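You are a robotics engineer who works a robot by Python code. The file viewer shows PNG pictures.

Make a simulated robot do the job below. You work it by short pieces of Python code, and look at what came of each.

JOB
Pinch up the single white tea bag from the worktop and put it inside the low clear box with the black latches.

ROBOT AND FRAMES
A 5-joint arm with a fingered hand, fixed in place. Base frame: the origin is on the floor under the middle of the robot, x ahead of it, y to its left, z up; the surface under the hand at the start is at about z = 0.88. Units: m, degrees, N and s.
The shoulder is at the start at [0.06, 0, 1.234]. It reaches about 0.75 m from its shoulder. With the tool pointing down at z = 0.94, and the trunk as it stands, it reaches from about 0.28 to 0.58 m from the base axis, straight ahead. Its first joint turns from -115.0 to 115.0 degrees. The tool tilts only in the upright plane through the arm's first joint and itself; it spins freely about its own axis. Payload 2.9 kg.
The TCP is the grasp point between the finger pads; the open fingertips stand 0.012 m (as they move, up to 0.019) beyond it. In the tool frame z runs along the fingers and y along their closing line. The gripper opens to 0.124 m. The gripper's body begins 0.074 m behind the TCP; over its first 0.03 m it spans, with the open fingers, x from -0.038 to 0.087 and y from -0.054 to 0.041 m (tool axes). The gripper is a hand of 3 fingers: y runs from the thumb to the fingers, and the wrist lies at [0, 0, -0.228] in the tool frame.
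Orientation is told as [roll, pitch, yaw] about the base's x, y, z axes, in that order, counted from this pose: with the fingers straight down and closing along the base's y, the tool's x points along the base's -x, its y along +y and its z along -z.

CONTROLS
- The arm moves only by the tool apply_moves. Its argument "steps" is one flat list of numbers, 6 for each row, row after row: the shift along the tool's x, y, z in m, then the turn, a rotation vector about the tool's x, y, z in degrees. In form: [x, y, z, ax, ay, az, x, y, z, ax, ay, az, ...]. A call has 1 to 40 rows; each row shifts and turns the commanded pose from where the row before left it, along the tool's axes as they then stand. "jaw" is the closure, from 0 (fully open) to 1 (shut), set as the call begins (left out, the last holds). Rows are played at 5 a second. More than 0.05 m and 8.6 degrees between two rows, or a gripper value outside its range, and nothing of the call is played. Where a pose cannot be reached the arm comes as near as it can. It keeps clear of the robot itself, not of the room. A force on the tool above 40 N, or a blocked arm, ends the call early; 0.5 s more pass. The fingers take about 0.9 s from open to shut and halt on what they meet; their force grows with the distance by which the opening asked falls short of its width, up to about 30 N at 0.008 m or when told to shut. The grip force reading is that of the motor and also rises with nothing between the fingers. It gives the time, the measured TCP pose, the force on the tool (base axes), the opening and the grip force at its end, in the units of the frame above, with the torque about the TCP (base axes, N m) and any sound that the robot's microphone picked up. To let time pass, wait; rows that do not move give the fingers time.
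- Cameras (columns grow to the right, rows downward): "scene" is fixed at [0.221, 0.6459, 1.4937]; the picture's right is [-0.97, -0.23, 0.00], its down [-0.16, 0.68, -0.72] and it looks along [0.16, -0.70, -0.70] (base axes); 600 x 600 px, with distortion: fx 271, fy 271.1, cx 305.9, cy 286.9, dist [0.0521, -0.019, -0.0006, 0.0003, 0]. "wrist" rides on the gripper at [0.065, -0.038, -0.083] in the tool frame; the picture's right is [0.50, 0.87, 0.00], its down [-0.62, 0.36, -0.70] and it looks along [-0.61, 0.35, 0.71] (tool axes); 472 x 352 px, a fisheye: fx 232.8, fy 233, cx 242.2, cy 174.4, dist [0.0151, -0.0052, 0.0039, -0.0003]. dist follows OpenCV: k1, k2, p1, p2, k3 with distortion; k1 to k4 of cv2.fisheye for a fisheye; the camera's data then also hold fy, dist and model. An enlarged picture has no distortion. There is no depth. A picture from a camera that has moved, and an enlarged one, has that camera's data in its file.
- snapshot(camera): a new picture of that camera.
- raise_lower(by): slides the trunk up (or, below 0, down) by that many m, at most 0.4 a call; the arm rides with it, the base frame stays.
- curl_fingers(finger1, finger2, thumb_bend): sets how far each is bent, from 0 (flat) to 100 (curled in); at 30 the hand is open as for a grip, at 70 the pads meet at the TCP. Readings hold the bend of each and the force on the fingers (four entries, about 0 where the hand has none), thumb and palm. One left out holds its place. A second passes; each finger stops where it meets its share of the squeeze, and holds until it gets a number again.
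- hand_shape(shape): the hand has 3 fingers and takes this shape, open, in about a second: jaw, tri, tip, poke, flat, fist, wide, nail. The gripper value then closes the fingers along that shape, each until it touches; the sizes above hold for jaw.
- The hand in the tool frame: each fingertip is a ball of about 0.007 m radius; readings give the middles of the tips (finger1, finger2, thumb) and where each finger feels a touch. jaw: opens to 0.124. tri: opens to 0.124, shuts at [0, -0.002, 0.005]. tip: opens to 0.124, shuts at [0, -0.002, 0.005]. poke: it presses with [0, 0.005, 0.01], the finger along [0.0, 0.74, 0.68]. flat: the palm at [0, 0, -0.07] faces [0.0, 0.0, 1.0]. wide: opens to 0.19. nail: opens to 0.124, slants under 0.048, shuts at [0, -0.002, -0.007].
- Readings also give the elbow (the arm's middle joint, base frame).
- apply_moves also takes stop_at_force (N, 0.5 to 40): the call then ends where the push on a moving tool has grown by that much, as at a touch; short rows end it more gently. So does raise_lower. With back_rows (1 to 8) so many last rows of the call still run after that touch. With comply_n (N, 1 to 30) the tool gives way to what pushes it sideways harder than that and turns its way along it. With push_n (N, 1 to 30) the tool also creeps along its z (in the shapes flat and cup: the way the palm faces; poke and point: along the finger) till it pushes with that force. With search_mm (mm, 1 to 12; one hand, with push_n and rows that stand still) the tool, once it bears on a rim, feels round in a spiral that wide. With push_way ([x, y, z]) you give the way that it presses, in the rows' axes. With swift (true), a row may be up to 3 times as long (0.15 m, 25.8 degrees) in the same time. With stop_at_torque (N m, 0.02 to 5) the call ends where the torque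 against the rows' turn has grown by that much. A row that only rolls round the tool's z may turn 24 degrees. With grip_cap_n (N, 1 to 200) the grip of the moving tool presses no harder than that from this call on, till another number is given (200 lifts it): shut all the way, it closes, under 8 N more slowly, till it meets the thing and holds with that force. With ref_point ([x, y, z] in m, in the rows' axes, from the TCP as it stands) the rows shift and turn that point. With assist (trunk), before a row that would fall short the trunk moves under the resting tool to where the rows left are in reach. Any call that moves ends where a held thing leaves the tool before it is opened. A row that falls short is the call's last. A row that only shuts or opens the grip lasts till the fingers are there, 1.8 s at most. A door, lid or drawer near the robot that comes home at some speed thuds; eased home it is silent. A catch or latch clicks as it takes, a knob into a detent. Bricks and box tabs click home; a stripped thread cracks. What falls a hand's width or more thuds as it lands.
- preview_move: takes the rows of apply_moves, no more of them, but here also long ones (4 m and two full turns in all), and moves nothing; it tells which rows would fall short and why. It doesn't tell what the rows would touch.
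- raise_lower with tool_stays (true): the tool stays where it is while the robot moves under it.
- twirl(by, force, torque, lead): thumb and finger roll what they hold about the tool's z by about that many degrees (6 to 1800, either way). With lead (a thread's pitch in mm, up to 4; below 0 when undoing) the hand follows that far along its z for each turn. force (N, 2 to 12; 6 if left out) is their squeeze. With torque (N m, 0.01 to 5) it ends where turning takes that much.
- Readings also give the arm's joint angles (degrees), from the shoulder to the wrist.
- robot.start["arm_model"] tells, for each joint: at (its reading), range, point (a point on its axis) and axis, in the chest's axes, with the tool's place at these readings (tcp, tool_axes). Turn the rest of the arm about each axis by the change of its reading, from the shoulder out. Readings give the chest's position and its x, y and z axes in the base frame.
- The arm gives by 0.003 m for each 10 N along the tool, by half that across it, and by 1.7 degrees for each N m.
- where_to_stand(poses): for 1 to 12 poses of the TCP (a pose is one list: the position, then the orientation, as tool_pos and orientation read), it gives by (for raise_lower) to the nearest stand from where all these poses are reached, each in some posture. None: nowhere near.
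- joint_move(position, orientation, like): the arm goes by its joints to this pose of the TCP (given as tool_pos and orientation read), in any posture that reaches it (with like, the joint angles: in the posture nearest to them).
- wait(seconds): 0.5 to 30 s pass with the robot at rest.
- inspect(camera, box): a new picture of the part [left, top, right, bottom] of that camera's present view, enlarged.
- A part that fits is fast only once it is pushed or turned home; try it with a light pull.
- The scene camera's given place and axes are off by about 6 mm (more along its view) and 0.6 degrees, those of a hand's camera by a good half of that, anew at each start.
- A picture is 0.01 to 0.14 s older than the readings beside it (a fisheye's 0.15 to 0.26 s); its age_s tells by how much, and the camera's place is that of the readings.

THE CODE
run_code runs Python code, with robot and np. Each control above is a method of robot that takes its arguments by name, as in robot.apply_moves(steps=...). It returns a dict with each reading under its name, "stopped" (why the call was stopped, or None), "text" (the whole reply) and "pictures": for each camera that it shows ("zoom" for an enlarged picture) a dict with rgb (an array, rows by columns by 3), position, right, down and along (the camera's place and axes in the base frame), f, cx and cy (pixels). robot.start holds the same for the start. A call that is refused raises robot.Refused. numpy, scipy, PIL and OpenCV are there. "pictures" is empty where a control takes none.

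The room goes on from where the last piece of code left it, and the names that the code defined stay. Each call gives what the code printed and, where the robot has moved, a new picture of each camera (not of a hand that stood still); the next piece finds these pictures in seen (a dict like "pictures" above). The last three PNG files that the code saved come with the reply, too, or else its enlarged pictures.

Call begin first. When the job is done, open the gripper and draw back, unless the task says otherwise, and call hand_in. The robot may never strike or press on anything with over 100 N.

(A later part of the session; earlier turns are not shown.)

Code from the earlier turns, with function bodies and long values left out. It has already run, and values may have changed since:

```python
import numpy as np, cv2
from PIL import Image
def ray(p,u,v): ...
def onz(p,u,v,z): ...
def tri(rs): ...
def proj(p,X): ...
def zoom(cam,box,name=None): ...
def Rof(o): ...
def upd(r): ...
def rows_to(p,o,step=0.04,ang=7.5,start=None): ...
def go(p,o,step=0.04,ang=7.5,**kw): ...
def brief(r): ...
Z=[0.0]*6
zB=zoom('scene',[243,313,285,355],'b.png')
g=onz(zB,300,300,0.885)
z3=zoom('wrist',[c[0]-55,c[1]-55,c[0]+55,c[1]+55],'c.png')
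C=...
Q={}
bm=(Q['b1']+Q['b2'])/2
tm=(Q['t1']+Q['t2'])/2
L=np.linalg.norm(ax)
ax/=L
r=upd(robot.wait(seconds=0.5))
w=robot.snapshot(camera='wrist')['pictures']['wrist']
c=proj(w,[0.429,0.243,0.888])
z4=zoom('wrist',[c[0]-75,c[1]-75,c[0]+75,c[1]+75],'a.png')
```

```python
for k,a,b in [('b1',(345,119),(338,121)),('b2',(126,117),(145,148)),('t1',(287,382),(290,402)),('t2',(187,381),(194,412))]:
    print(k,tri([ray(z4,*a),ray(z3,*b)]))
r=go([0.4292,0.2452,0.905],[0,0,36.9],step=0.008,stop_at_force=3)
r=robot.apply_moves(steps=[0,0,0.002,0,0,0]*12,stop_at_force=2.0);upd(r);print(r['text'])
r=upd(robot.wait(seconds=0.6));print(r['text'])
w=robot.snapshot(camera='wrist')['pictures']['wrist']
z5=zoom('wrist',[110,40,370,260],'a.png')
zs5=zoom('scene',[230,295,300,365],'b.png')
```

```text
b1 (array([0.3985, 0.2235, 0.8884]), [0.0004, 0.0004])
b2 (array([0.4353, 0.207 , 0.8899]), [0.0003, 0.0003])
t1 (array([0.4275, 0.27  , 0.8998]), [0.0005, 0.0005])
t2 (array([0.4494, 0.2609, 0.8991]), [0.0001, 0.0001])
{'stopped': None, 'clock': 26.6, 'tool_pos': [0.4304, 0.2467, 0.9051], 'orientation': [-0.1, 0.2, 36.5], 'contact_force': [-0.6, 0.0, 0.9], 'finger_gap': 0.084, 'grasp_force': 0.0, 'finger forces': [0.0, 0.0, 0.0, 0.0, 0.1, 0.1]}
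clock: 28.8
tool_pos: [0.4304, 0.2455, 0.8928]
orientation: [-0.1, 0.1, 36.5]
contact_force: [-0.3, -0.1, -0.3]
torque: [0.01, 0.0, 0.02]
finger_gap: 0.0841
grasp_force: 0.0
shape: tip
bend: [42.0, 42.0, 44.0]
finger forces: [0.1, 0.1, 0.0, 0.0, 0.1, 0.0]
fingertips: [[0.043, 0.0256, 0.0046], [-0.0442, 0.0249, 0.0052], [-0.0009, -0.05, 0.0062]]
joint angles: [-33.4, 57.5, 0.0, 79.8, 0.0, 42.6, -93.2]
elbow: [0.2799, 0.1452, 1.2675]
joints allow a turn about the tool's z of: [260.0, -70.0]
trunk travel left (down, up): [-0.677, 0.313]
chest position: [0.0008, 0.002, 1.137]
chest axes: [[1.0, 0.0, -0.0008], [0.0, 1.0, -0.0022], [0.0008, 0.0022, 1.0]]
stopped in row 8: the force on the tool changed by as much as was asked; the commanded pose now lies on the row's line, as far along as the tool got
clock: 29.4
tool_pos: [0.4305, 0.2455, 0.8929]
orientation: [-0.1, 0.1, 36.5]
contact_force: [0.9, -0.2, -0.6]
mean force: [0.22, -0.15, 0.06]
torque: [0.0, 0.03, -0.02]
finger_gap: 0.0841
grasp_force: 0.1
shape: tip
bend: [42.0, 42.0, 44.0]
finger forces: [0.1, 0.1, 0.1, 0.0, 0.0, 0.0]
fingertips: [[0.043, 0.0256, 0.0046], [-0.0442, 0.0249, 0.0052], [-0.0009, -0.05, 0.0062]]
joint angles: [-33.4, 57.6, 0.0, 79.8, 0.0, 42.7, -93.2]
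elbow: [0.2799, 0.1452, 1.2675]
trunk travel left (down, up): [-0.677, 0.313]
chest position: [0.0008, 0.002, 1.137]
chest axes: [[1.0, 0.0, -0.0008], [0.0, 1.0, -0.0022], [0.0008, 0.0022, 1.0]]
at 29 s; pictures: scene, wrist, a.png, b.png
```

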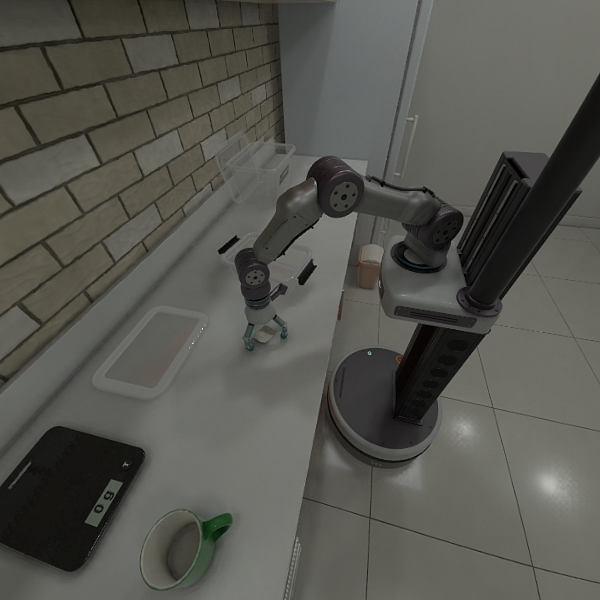

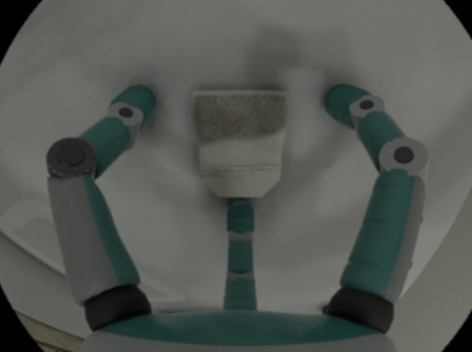

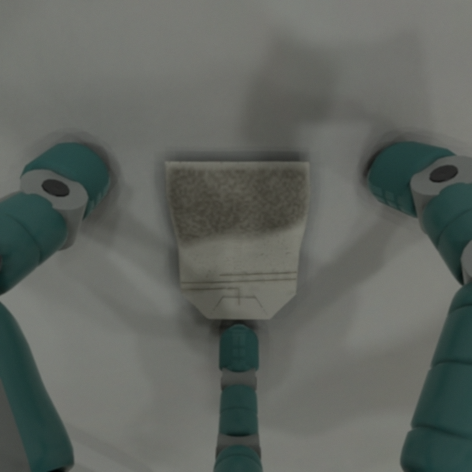

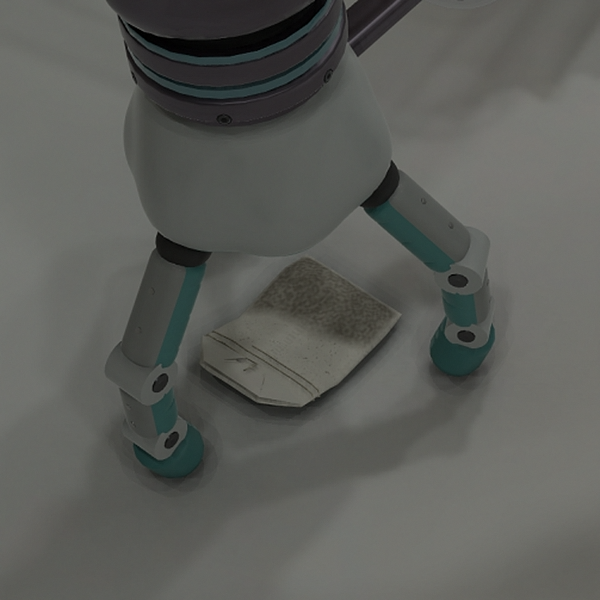

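```python
r=upd(robot.apply_moves(steps=Z*3,jaw=0.48,grip_cap_n=4));brief(r);print(r['fingertips'])
z5=zoom('wrist',[130,50,350,240],'c.png')
r=upd(robot.apply_moves(steps=Z*8,jaw=1.0,grip_cap_n=4));print(r['text'])
r=upd(robot.wait(seconds=0.6));print(r['text'])
z5=zoom('wrist',[130,50,350,240],'a.png')
zs5=zoom('scene',[235,305,295,365],'b.png')
```

```text
{'stopped': None, 'clock': 31.0, 'tool_pos': [0.4305, 0.2455, 0.8929], 'orientation': [-0.1, 0.1, 36.5], 'contact_force': [0.5, -0.7, -0.4], 'finger_gap': 0.0635, 'grasp_force': 0.2, 'finger forces': [0.0, 0.1, 0.1, 0.0, 0.0, 0.1]}
[[0.0332, 0.0183, 0.0052], [-0.033, 0.0192, 0.0049], [-0.0005, -0.0389, 0.0051]]
clock: 33.7
tool_pos: [0.4298, 0.2472, 0.8945]
orientation: [-0.1, 0.1, 36.5]
contact_force: [0.2, 0.2, 3.1]
mean force: [0.13, -0.19, 0.81]
torque: [0.1, -0.02, 0.0]
finger_gap: 0.0
grasp_force: 4.1
shape: tip
bend: [66.0, 66.0, 70.0]
finger forces: [0.3, 2.6, 0.0, 0.0, 0.0, 0.0]
fingertips: [[0.0092, 0.0064, 0.007], [-0.0101, 0.0064, 0.007], [0.0004, -0.0062, 0.007]]
touch: [[0.0085, 0.0062, 0.0151], [-0.0092, 0.0062, 0.0151], -]
joint angles: [-33.5, 57.4, 0.0, 79.8, 0.0, 42.9, -93.2]
elbow: [0.2791, 0.1453, 1.2648]
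joints allow a turn about the tool's z of: [260.0, -70.0]
trunk travel left (down, up): [-0.677, 0.313]
chest position: [0.0002, 0.0017, 1.1371]
chest axes: [[1.0, 0.0, -0.0002], [0.0, 1.0, -0.0019], [0.0002, 0.0019, 1.0]]
clock: 34.3
tool_pos: [0.4303, 0.2471, 0.8944]
orientation: [-0.1, 0.1, 36.5]
contact_force: [-0.6, -0.2, 3.7]
mean force: [-0.29, -0.53, 3.86]
torque: [-0.02, 0.0, -0.02]
finger_gap: 0.0
grasp_force: 4.5
shape: tip
bend: [66.0, 66.0, 70.0]
finger forces: [0.1, 0.2, 0.1, 0.1, 3.3, 0.0]
fingertips: [[0.0092, 0.0064, 0.007], [-0.0101, 0.0064, 0.007], [0.0006, -0.0047, 0.0073]]
touch: [-, [-0.009, 0.0059, 0.0147], [-0.0004, -0.0064, 0.0149]]
joint angles: [-33.4, 57.4, 0.0, 79.8, 0.0, 42.8, -93.2]
elbow: [0.2791, 0.1453, 1.2648]
trunk travel left (down, up): [-0.677, 0.313]
chest position: [0.0005, 0.0016, 1.137]
chest axes: [[1.0, -0.0001, -0.0005], [0.0001, 1.0, -0.0019], [0.0005, 0.0019, 1.0]]
at 34 s; pictures: scene, wrist, c.png, a.png, b.png
```

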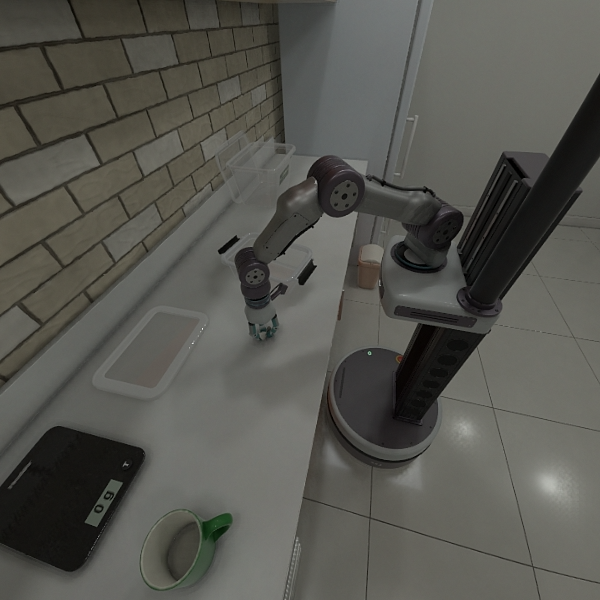

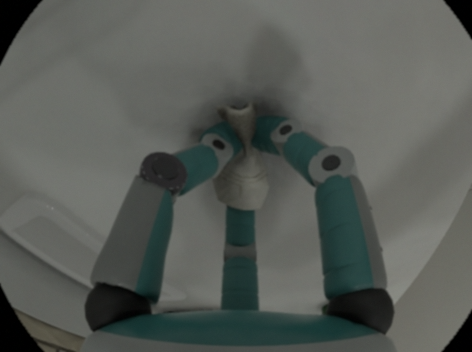

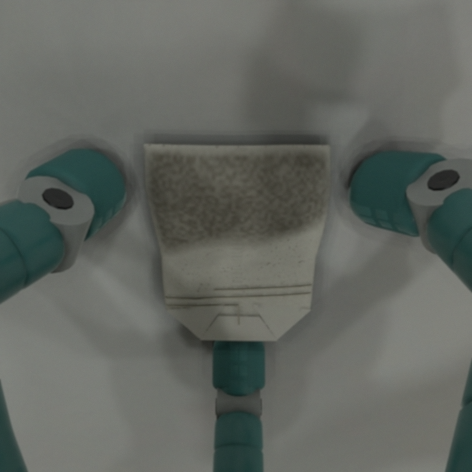

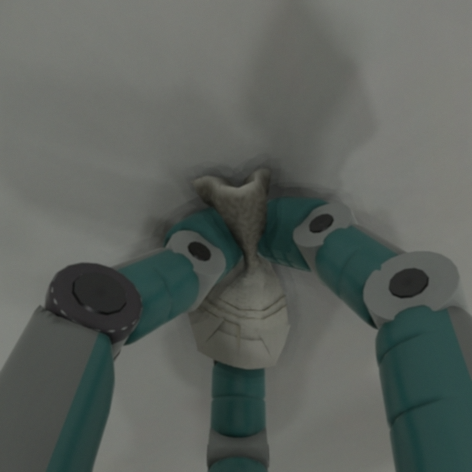

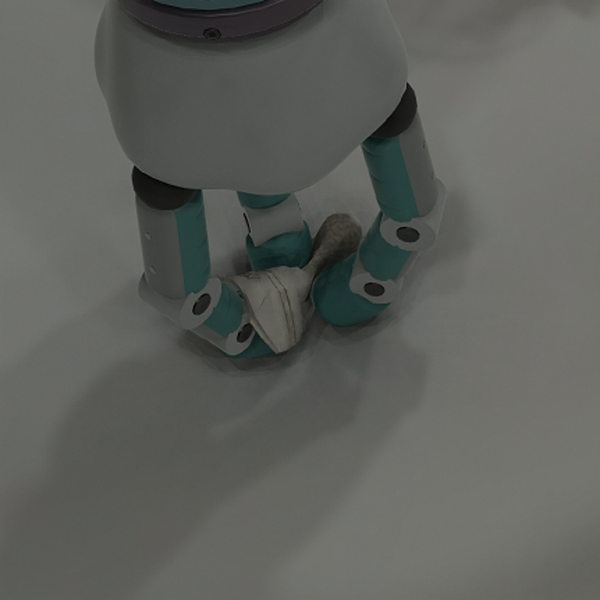

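```python
r=upd(robot.apply_moves(steps=[0,0,-0.004,0,0,0]*4+[0,0,-0.008,0,0,0]*5));brief(r)
r=upd(robot.wait(seconds=1.0));print(r['text'])
z5=zoom('wrist',[150,60,330,240],'a.png')
zs5=zoom('scene',[225,290,295,360],'b.png')
```

```text
{'stopped': None, 'clock': 36.5, 'tool_pos': [0.4305, 0.2455, 0.9494], 'orientation': [-0.1, 0.1, 36.5], 'contact_force': [-0.5, -0.6, 1.3], 'finger_gap': 0.0, 'grasp_force': 4.0, 'finger forces': [0.0, 0.0, 0.0, 0.0, 0.0, 0.1]}
clock: 37.6
tool_pos: [0.4305, 0.2455, 0.9491]
orientation: [-0.1, 0.1, 36.5]
contact_force: [0.0, -1.3, 0.1]
mean force: [-0.03, -0.24, -0.11]
torque: [0.0, 0.0, -0.01]
finger_gap: 0.0
grasp_force: 4.1
shape: tip
bend: [66.0, 66.0, 70.0]
finger forces: [0.0, 0.0, 0.0, 0.0, 0.1, 0.0]
fingertips: [[0.0092, 0.0064, 0.007], [-0.0101, 0.0064, 0.007], [0.0006, -0.0047, 0.0073]]
joint angles: [-33.3, 50.5, 0.0, 79.3, 0.0, 50.1, -93.3]
elbow: [0.2653, 0.1365, 1.2972]
trunk travel left (down, up): [-0.677, 0.313]
chest position: [0.0008, 0.002, 1.137]
chest axes: [[1.0, 0.0, -0.0008], [0.0, 1.0, -0.0022], [0.0008, 0.0022, 1.0]]
at 38 s; pictures: scene, wrist, a.png, b.png
```

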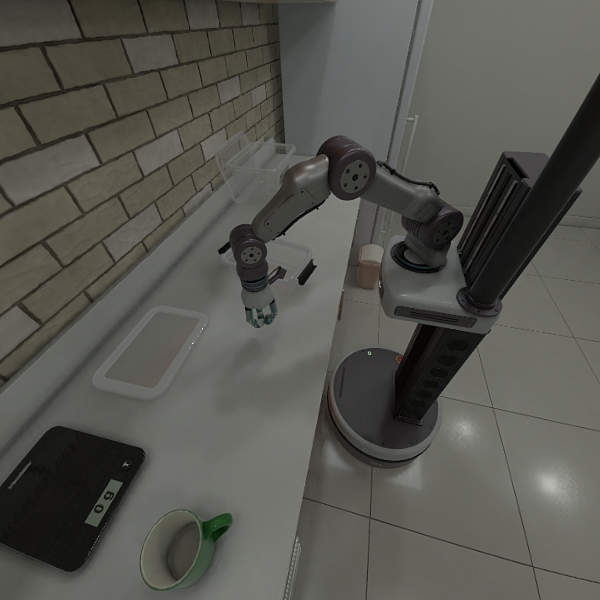

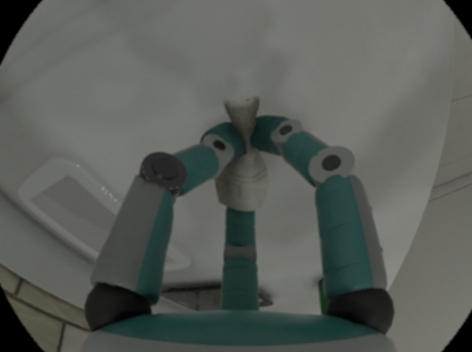

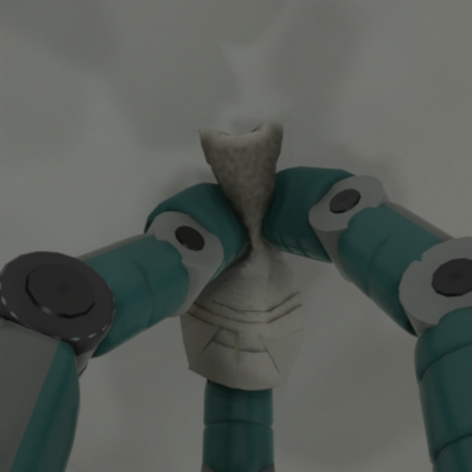

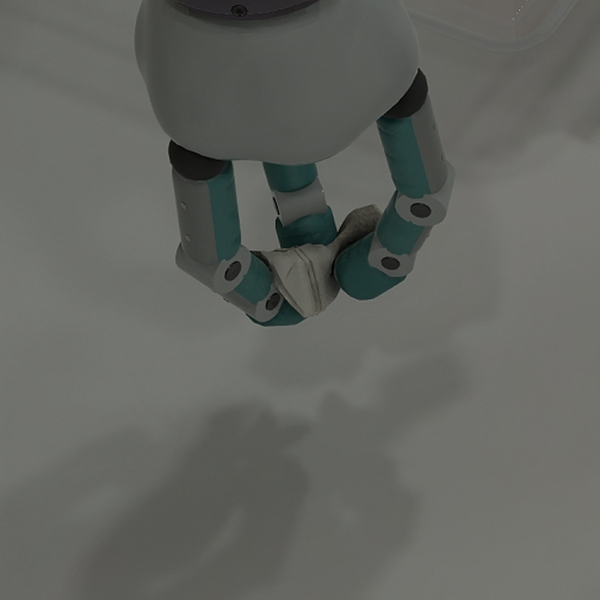

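```python
r=go([0.4305,0.2455,1.03],[0,0,36.5],step=0.015)
if not r['stopped']:
    r=go([0.49,-0.01,1.03],[0,0,30],step=0.018)
r=upd(robot.wait(seconds=0.6));print(r['text'])
w6=robot.snapshot(camera='wrist')['pictures']['wrist']
Image.fromarray(w6['rgb']).resize((944,704),Image.BICUBIC).save('a.png')
zb6=zoom('scene',[200,205,340,345],'b.png')
```

```text
{'stopped': None, 'clock': 40.9, 'tool_pos': [0.4306, 0.2475, 1.0286], 'orientation': [-0.1, 0.1, 36.5], 'contact_force': [-0.1, 0.2, 0.4], 'finger_gap': 0.0, 'grasp_force': 4.3, 'finger forces': [0.1, 0.1, 0.1, 0.1, 0.0, 0.0]}
{'stopped': None, 'clock': 44.4, 'tool_pos': [0.4911, -0.013, 1.0292], 'orientation': [0.1, 0.1, 30.1], 'contact_force': [0.0, -0.5, 0.3], 'finger_gap': 0.0, 'grasp_force': 4.2, 'finger forces': [0.1, 0.1, 0.1, 0.1, 0.0, 0.0]}
clock: 45.0
tool_pos: [0.4912, -0.0131, 1.0297]
orientation: [0.1, 0.1, 30.1]
contact_force: [-0.7, -0.1, -0.6]
mean force: [0.21, 0.27, 0.12]
torque: [-0.01, 0.05, 0.03]
finger_gap: 0.0
grasp_force: 3.9
shape: tip
bend: [66.0, 66.0, 70.0]
finger forces: [0.0, 0.1, 0.1, 0.0, 0.0, 0.0]
fingertips: [[0.0092, 0.0064, 0.007], [-0.0101, 0.0064, 0.007], [0.0003, -0.0039, 0.0064]]
joint angles: [1.8, 40.5, 0.0, 78.1, 0.0, 61.4, -122.0]
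elbow: [0.2774, -0.0083, 1.3388]
trunk travel left (down, up): [-0.677, 0.313]
chest position: [-0.0001, 0.0002, 1.1355]
chest axes: [[1.0, 0.0, -0.0009], [0.0, 1.0, -0.0011], [0.0009, 0.0011, 1.0]]
at 45 s; pictures: scene, wrist, a.png, b.png
```

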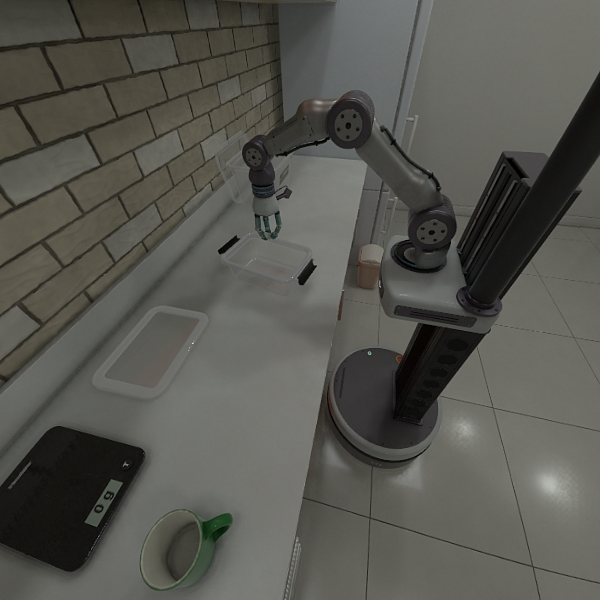

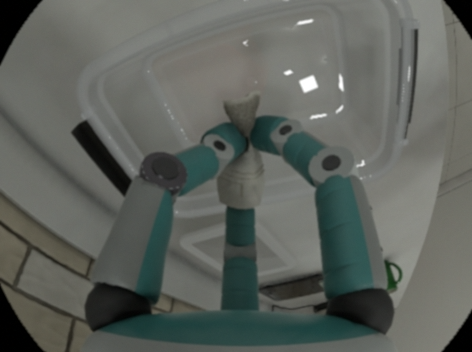

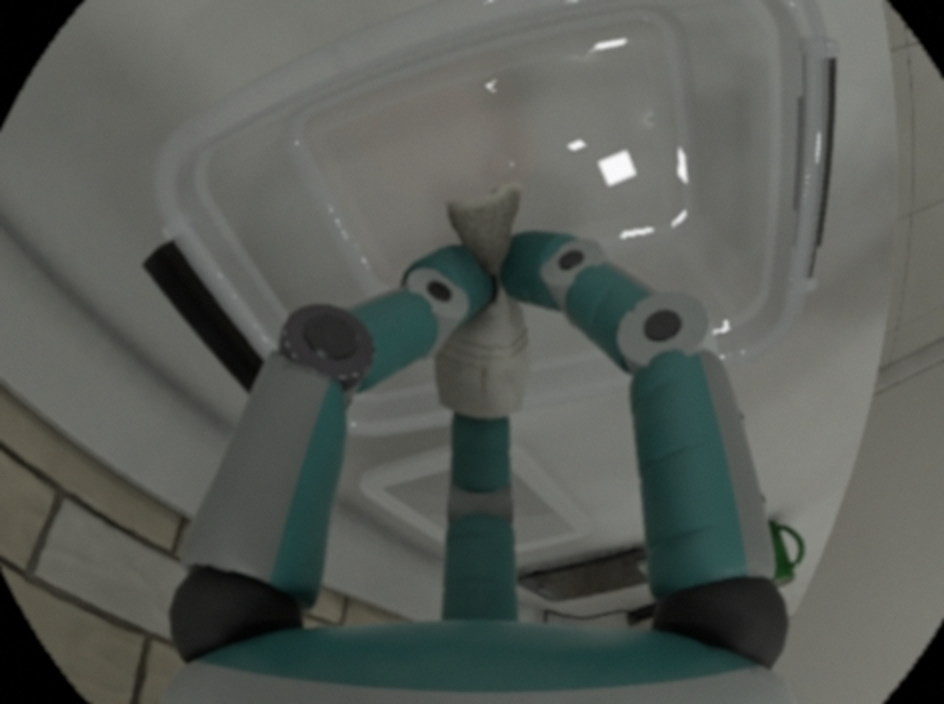

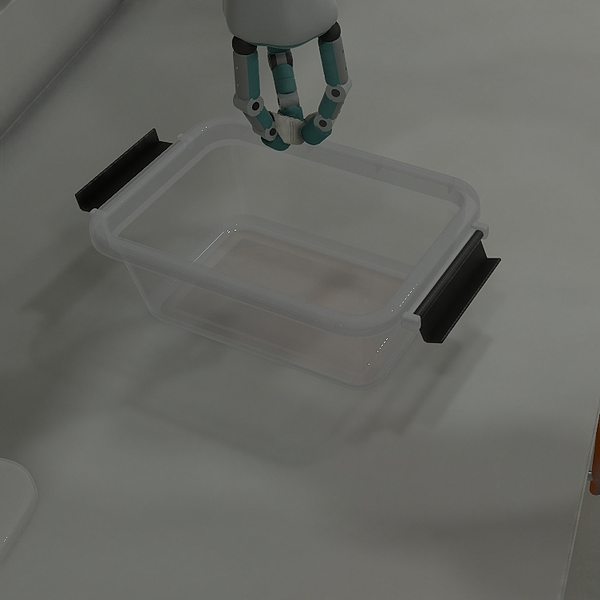

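```python
for k,a,b in [('wall latch outer far',(143,264),(154,129)),('wall latch inner far',(172,241),(173,143)),('robot latch outer far',(836,60),(500,259)),('robot peg far',(822,45),(483,226)),('robot peg near',(808,285),(408,316)),('floor far wall',(297,122),(234,228))]:
    print(k,tri([ray(w6,a[0]/2-.25,a[1]/2-.25),ray(zb6,*b)]))
for z in (0.955,0.965):
    print(z,'wrist inner rim',[onz(w6,u/2,v/2,z) for u,v in [(205,160),(280,345),(770,300),(775,30),(400,70),(540,395)]])
    print(z,'scene inner rim',[onz(zb6,u,v,z) for u,v in [(115,235),(218,140),(462,205),(372,315)]])
print('floor wrist',[onz(w6,u/2,v/2,0.884) for u,v in [(297,122),(665,15),(688,215),(375,290)]])
```

```text
wall latch outer far (array([ 0.6339, -0.0745,  0.9681]), [0.0019, 0.0019])
wall latch inner far (array([ 0.6179, -0.0715,  0.9596]), [0.0016, 0.0016])
robot latch outer far (array([ 0.3371, -0.0039,  0.9476]), [0.0002, 0.0002])
robot peg far (array([ 0.3534, -0.0183,  0.9641]), [0.0004, 0.0004])
robot peg near (array([0.3789, 0.0887, 0.9657]), [0.0027, 0.0027])
floor far wall (array([ 0.5741, -0.0707,  0.8812]), [0.0036, 0.0036])
0.955 wrist inner rim [array([ 0.5752, -0.0856,  0.955 ]), array([0.6203, 0.0049, 0.955 ]), array([0.3929, 0.0997, 0.955 ]), array([ 0.3668, -0.0254,  0.955 ]), array([ 0.4918, -0.0664,  0.955 ]), array([0.523 , 0.1038, 0.955 ])]
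0.955 scene inner rim [array([0.6179, 0.042 , 0.955 ]), array([ 0.5893, -0.0918,  0.955 ]), array([ 0.3763, -0.0518,  0.955 ]), array([0.4089, 0.0833, 0.955 ])]
0.965 wrist inner rim [array([ 0.5676, -0.0851,  0.965 ]), array([ 0.6099, -0.0003,  0.965 ]), array([0.3967, 0.0886, 0.965 ]), array([ 0.3722, -0.0287,  0.965 ]), array([ 0.4895, -0.0671,  0.965 ]), array([0.5186, 0.0925, 0.965 ])]
0.965 scene inner rim [array([0.6105, 0.0532, 0.965 ]), array([ 0.5825, -0.0782,  0.965 ]), array([ 0.3735, -0.0388,  0.965 ]), array([0.4054, 0.0937, 0.965 ])]
floor wrist [array([ 0.5687, -0.0707,  0.884 ]), array([ 0.384 , -0.0285,  0.884 ]), array([0.4092, 0.0837, 0.884 ]), array([0.6002, 0.0399, 0.884 ])]
at 45 s; pictures: none, as the robot has not moved
```

```python
r=go([0.495,0.005,1.02],[0,0,-43],step=0.015,ang=5)
r=upd(robot.wait(seconds=0.5))
r=go([0.495,0.005,0.94],[0,0,-43],step=0.008,stop_at_force=3)
r=upd(robot.wait(seconds=0.5));brief(r)
zoom('scene',[215,200,325,310],'b.png');
```

```text
{'stopped': None, 'clock': 48.5, 'tool_pos': [0.4947, 0.0075, 1.0212], 'orientation': [0.0, -0.1, -43.0], 'contact_force': [0.8, 0.3, -0.1], 'finger_gap': 0.0, 'grasp_force': 4.0, 'finger forces': [0.1, 0.0, 0.1, 0.0, 0.0, 0.0]}
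{'stopped': None, 'clock': 52.9, 'tool_pos': [0.4965, 0.0043, 0.9401], 'orientation': [0.0, 0.0, -43.1], 'contact_force': [-1.0, -1.2, 0.1], 'finger_gap': 0.0, 'grasp_force': 3.9, 'finger forces': [0.1, 0.1, 0.1, 0.0, 0.1, 0.0]}
{'stopped': None, 'clock': 53.5, 'tool_pos': [0.4968, 0.0041, 0.9403], 'orientation': [0.1, 0.0, -43.1], 'contact_force': [0.6, 0.3, 0.2], 'finger_gap': 0.0, 'grasp_force': 4.4, 'finger forces': [0.0, 0.1, 0.0, 0.1, 0.0, 0.0]}
at 54 s; pictures: scene, wrist, b.png
```

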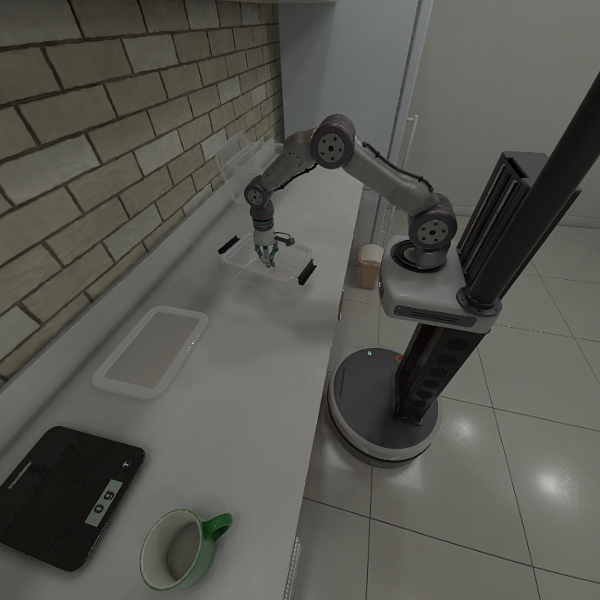

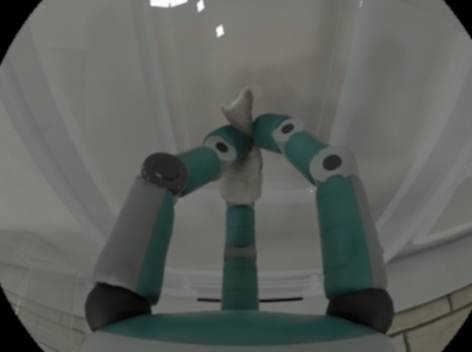

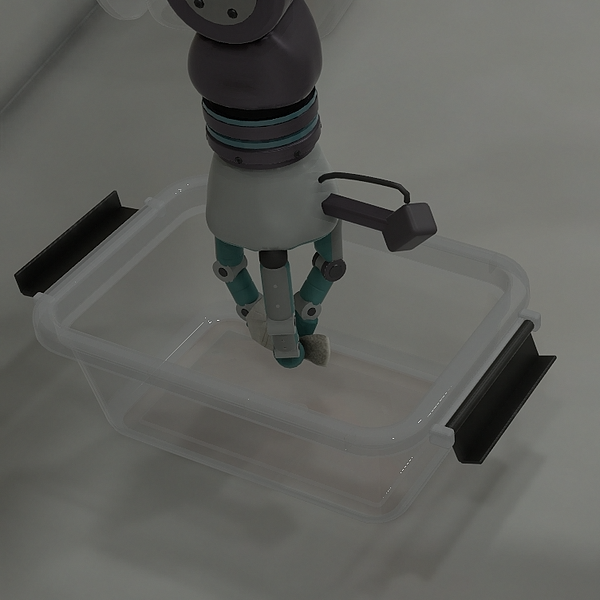

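```python
r=go([0.496,0.005,0.904],[0,0,-43],step=0.005,stop_at_force=2.5)
r=upd(robot.wait(seconds=0.5));brief(r)
for j in (0.8,0.65,0.5):
    r=upd(robot.apply_moves(steps=Z*3,jaw=j));brief(r)
r=upd(robot.wait(seconds=1.0));brief(r)
zoom('scene',[225,215,315,305],'b.png');zoom('wrist',[130,50,350,240],'a.png');
```

```text
{'stopped': None, 'clock': 58.3, 'tool_pos': [0.495, 0.0056, 0.9039], 'orientation': [-0.1, -0.1, -42.5], 'contact_force': [0.5, -0.2, 0.4], 'finger_gap': 0.0, 'grasp_force': 3.9, 'finger forces': [0.0, 0.0, 0.1, 0.0, 0.1, 0.0]}
{'stopped': None, 'clock': 58.8, 'tool_pos': [0.4953, 0.0055, 0.9043], 'orientation': [-0.1, -0.1, -42.5], 'contact_force': [-0.4, -0.1, 0.2], 'finger_gap': 0.0, 'grasp_force': 3.6, 'finger forces': [0.0, 0.1, 0.1, 0.0, 0.1, 0.1]}
{'stopped': None, 'clock': 60.2, 'tool_pos': [0.4953, 0.0055, 0.9043], 'orientation': [-0.1, -0.1, -42.5], 'contact_force': [-0.7, -0.1, -0.7], 'finger_gap': 0.0248, 'grasp_force': 0.1, 'finger forces': [0.0, 0.0, 0.0, 0.0, 0.1, 0.1]}
{'stopped': None, 'clock': 61.2, 'tool_pos': [0.4953, 0.0055, 0.9043], 'orientation': [-0.1, -0.1, -42.5], 'contact_force': [-0.5, 0.2, -0.6], 'finger_gap': 0.0435, 'grasp_force': 0.0, 'finger forces': [0.1, 0.1, 0.1, 0.1, 0.1, 0.0]}
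{'stopped': None, 'clock': 62.4, 'tool_pos': [0.4953, 0.0055, 0.9043], 'orientation': [-0.1, -0.1, -42.5], 'contact_force': [-0.1, 0.0, -0.1], 'finger_gap': 0.0615, 'grasp_force': 0.1, 'finger forces': [0.0, 0.1, 0.0, 0.0, 0.1, 0.0]}
{'stopped': None, 'clock': 63.4, 'tool_pos': [0.4953, 0.0055, 0.9043], 'orientation': [-0.1, -0.1, -42.5], 'contact_force': [0.2, 0.0, 0.2], 'finger_gap': 0.0615, 'grasp_force': 0.0, 'finger forces': [0.1, 0.0, 0.1, 0.0, 0.1, 0.0]}
at 63 s; pictures: scene, wrist, b.png, a.png
```

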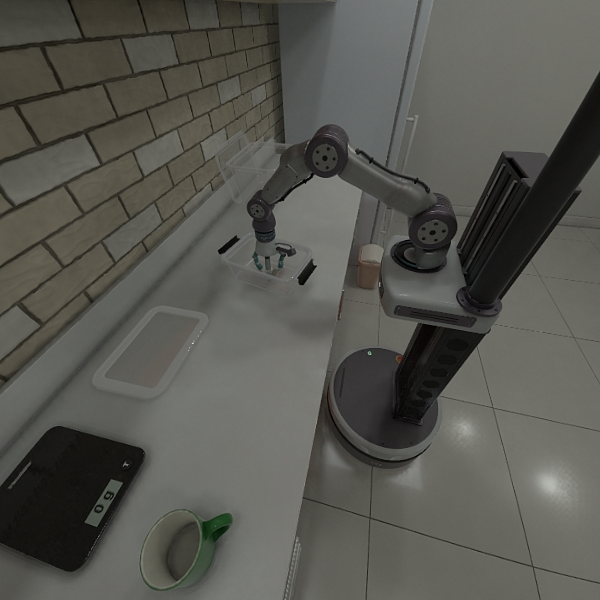

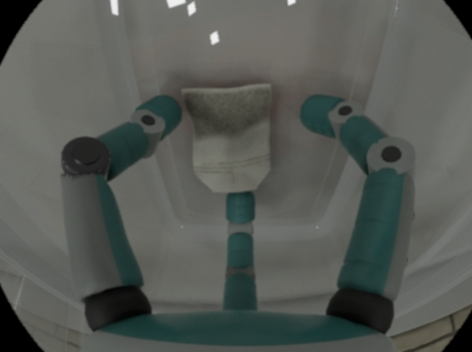

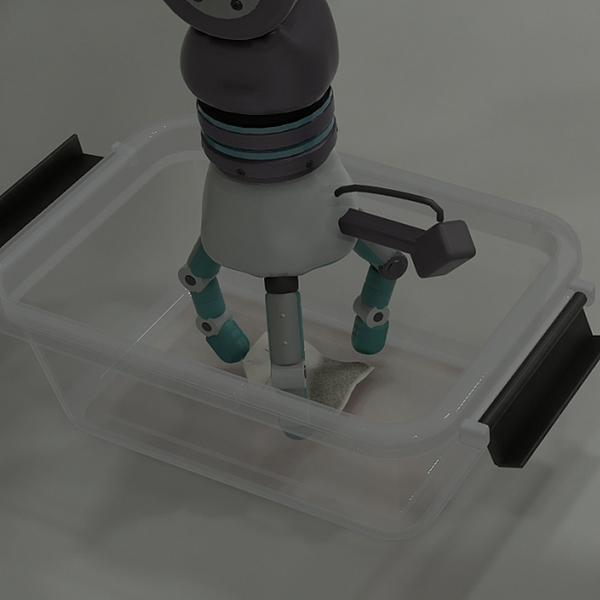

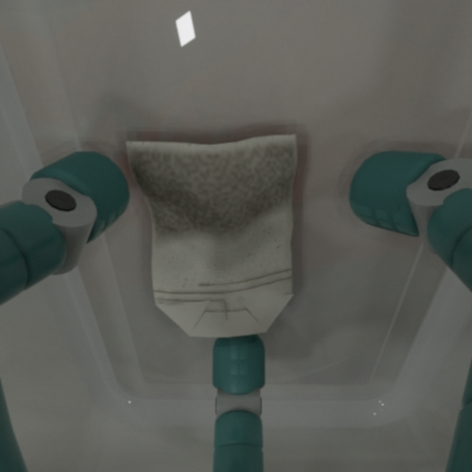

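```python
r=upd(robot.apply_moves(steps=Z*3,jaw=0.42));brief(r)
r=go([0.4953,0.0055,0.94],[0,0,-42.5],step=0.006)
r=go([0.4953,0.0055,1.08],[0,0,-42.5],step=0.02)
r=upd(robot.apply_moves(steps=Z*4,jaw=0.0))
r=go([0.40,0.02,1.16],[0,0,-42.5],step=0.02)
r=upd(robot.wait(seconds=2.0));brief(r)
zf=zoom('scene',[200,205,340,345],'b.png')
w=robot.snapshot(camera='wrist')['pictures']['wrist']
c=proj(w,[0.493,0.006,0.89]);print(c)
zoom('wrist',[c[0]-90,max(0,c[1]-80),c[0]+90,max(0,c[1]-80)+180],'a.png');
```

```text
{'stopped': None, 'clock': 64.4, 'tool_pos': [0.4953, 0.0055, 0.9043], 'orientation': [-0.1, -0.1, -42.5], 'contact_force': [-0.2, -0.2, -0.4], 'finger_gap': 0.0712, 'grasp_force': 0.1, 'finger forces': [0.1, 0.1, 0.0, 0.0, 0.0, 0.0]}
{'stopped': None, 'clock': 66.2, 'tool_pos': [0.4956, 0.005, 0.9399], 'orientation': [-0.1, -0.1, -42.5], 'contact_force': [1.2, 0.0, 0.1], 'finger_gap': 0.0713, 'grasp_force': 0.0, 'finger forces': [0.0, 0.0, 0.1, 0.1, 0.0, 0.0]}
{'stopped': None, 'clock': 68.3, 'tool_pos': [0.4933, 0.005, 1.0785], 'orientation': [-0.1, -0.1, -42.5], 'contact_force': [0.6, 0.2, -0.1], 'finger_gap': 0.0713, 'grasp_force': 0.1, 'finger forces': [0.1, 0.0, 0.0, 0.0, 0.0, 0.0]}
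{'stopped': None, 'clock': 72.2, 'tool_pos': [0.4008, 0.0171, 1.1619], 'orientation': [-0.1, -0.1, -42.5], 'contact_force': [0.3, 0.7, 0.4], 'finger_gap': 0.1233, 'grasp_force': 0.1, 'finger forces': [0.1, 0.1, 0.0, 0.1, 0.0, 0.0]}
{'stopped': None, 'clock': 74.2, 'tool_pos': [0.4009, 0.0171, 1.1619], 'orientation': [-0.1, -0.1, -42.5], 'contact_force': [0.2, -0.4, -0.2], 'finger_gap': 0.1233, 'grasp_force': 0.1, 'finger forces': [0.0, 0.0, 0.0, 0.0, 0.1, 0.0]}
[246.9258  94.4039]
at 74 s; pictures: scene, wrist, b.png, a.png
```

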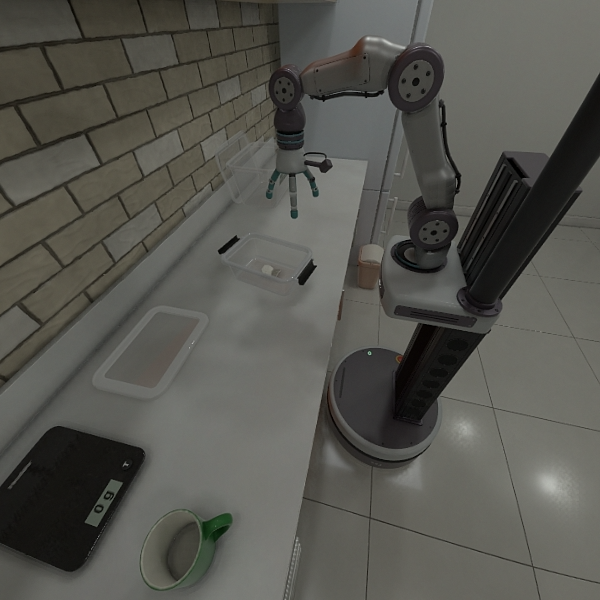

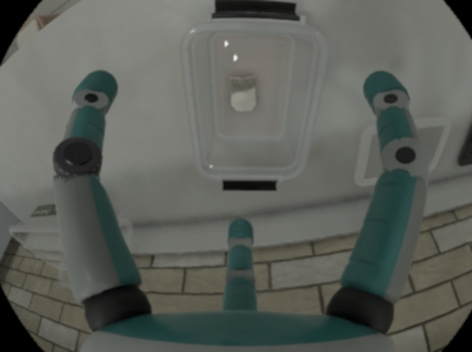

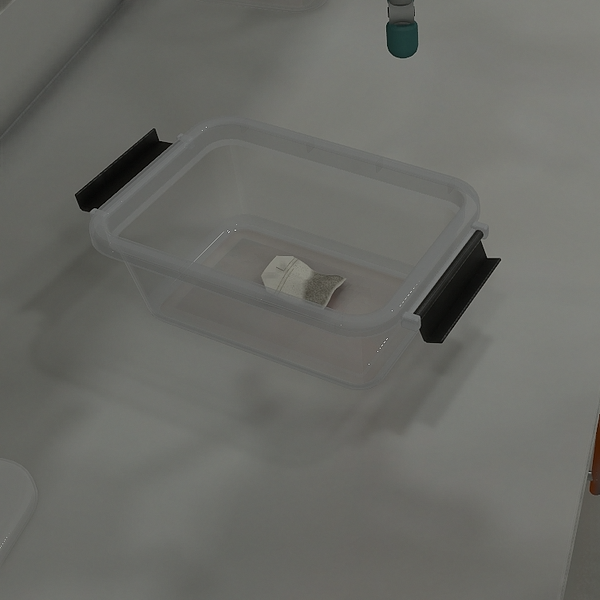

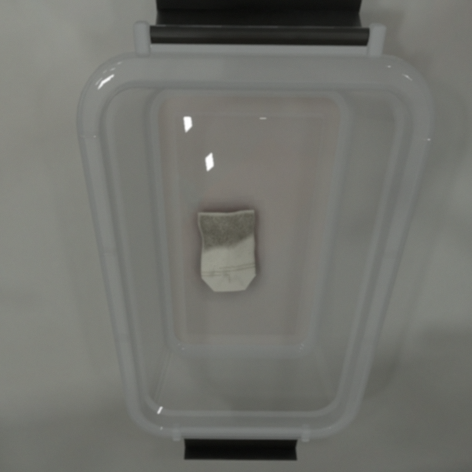

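Request:
hand_in()

```text
Handed in.
```

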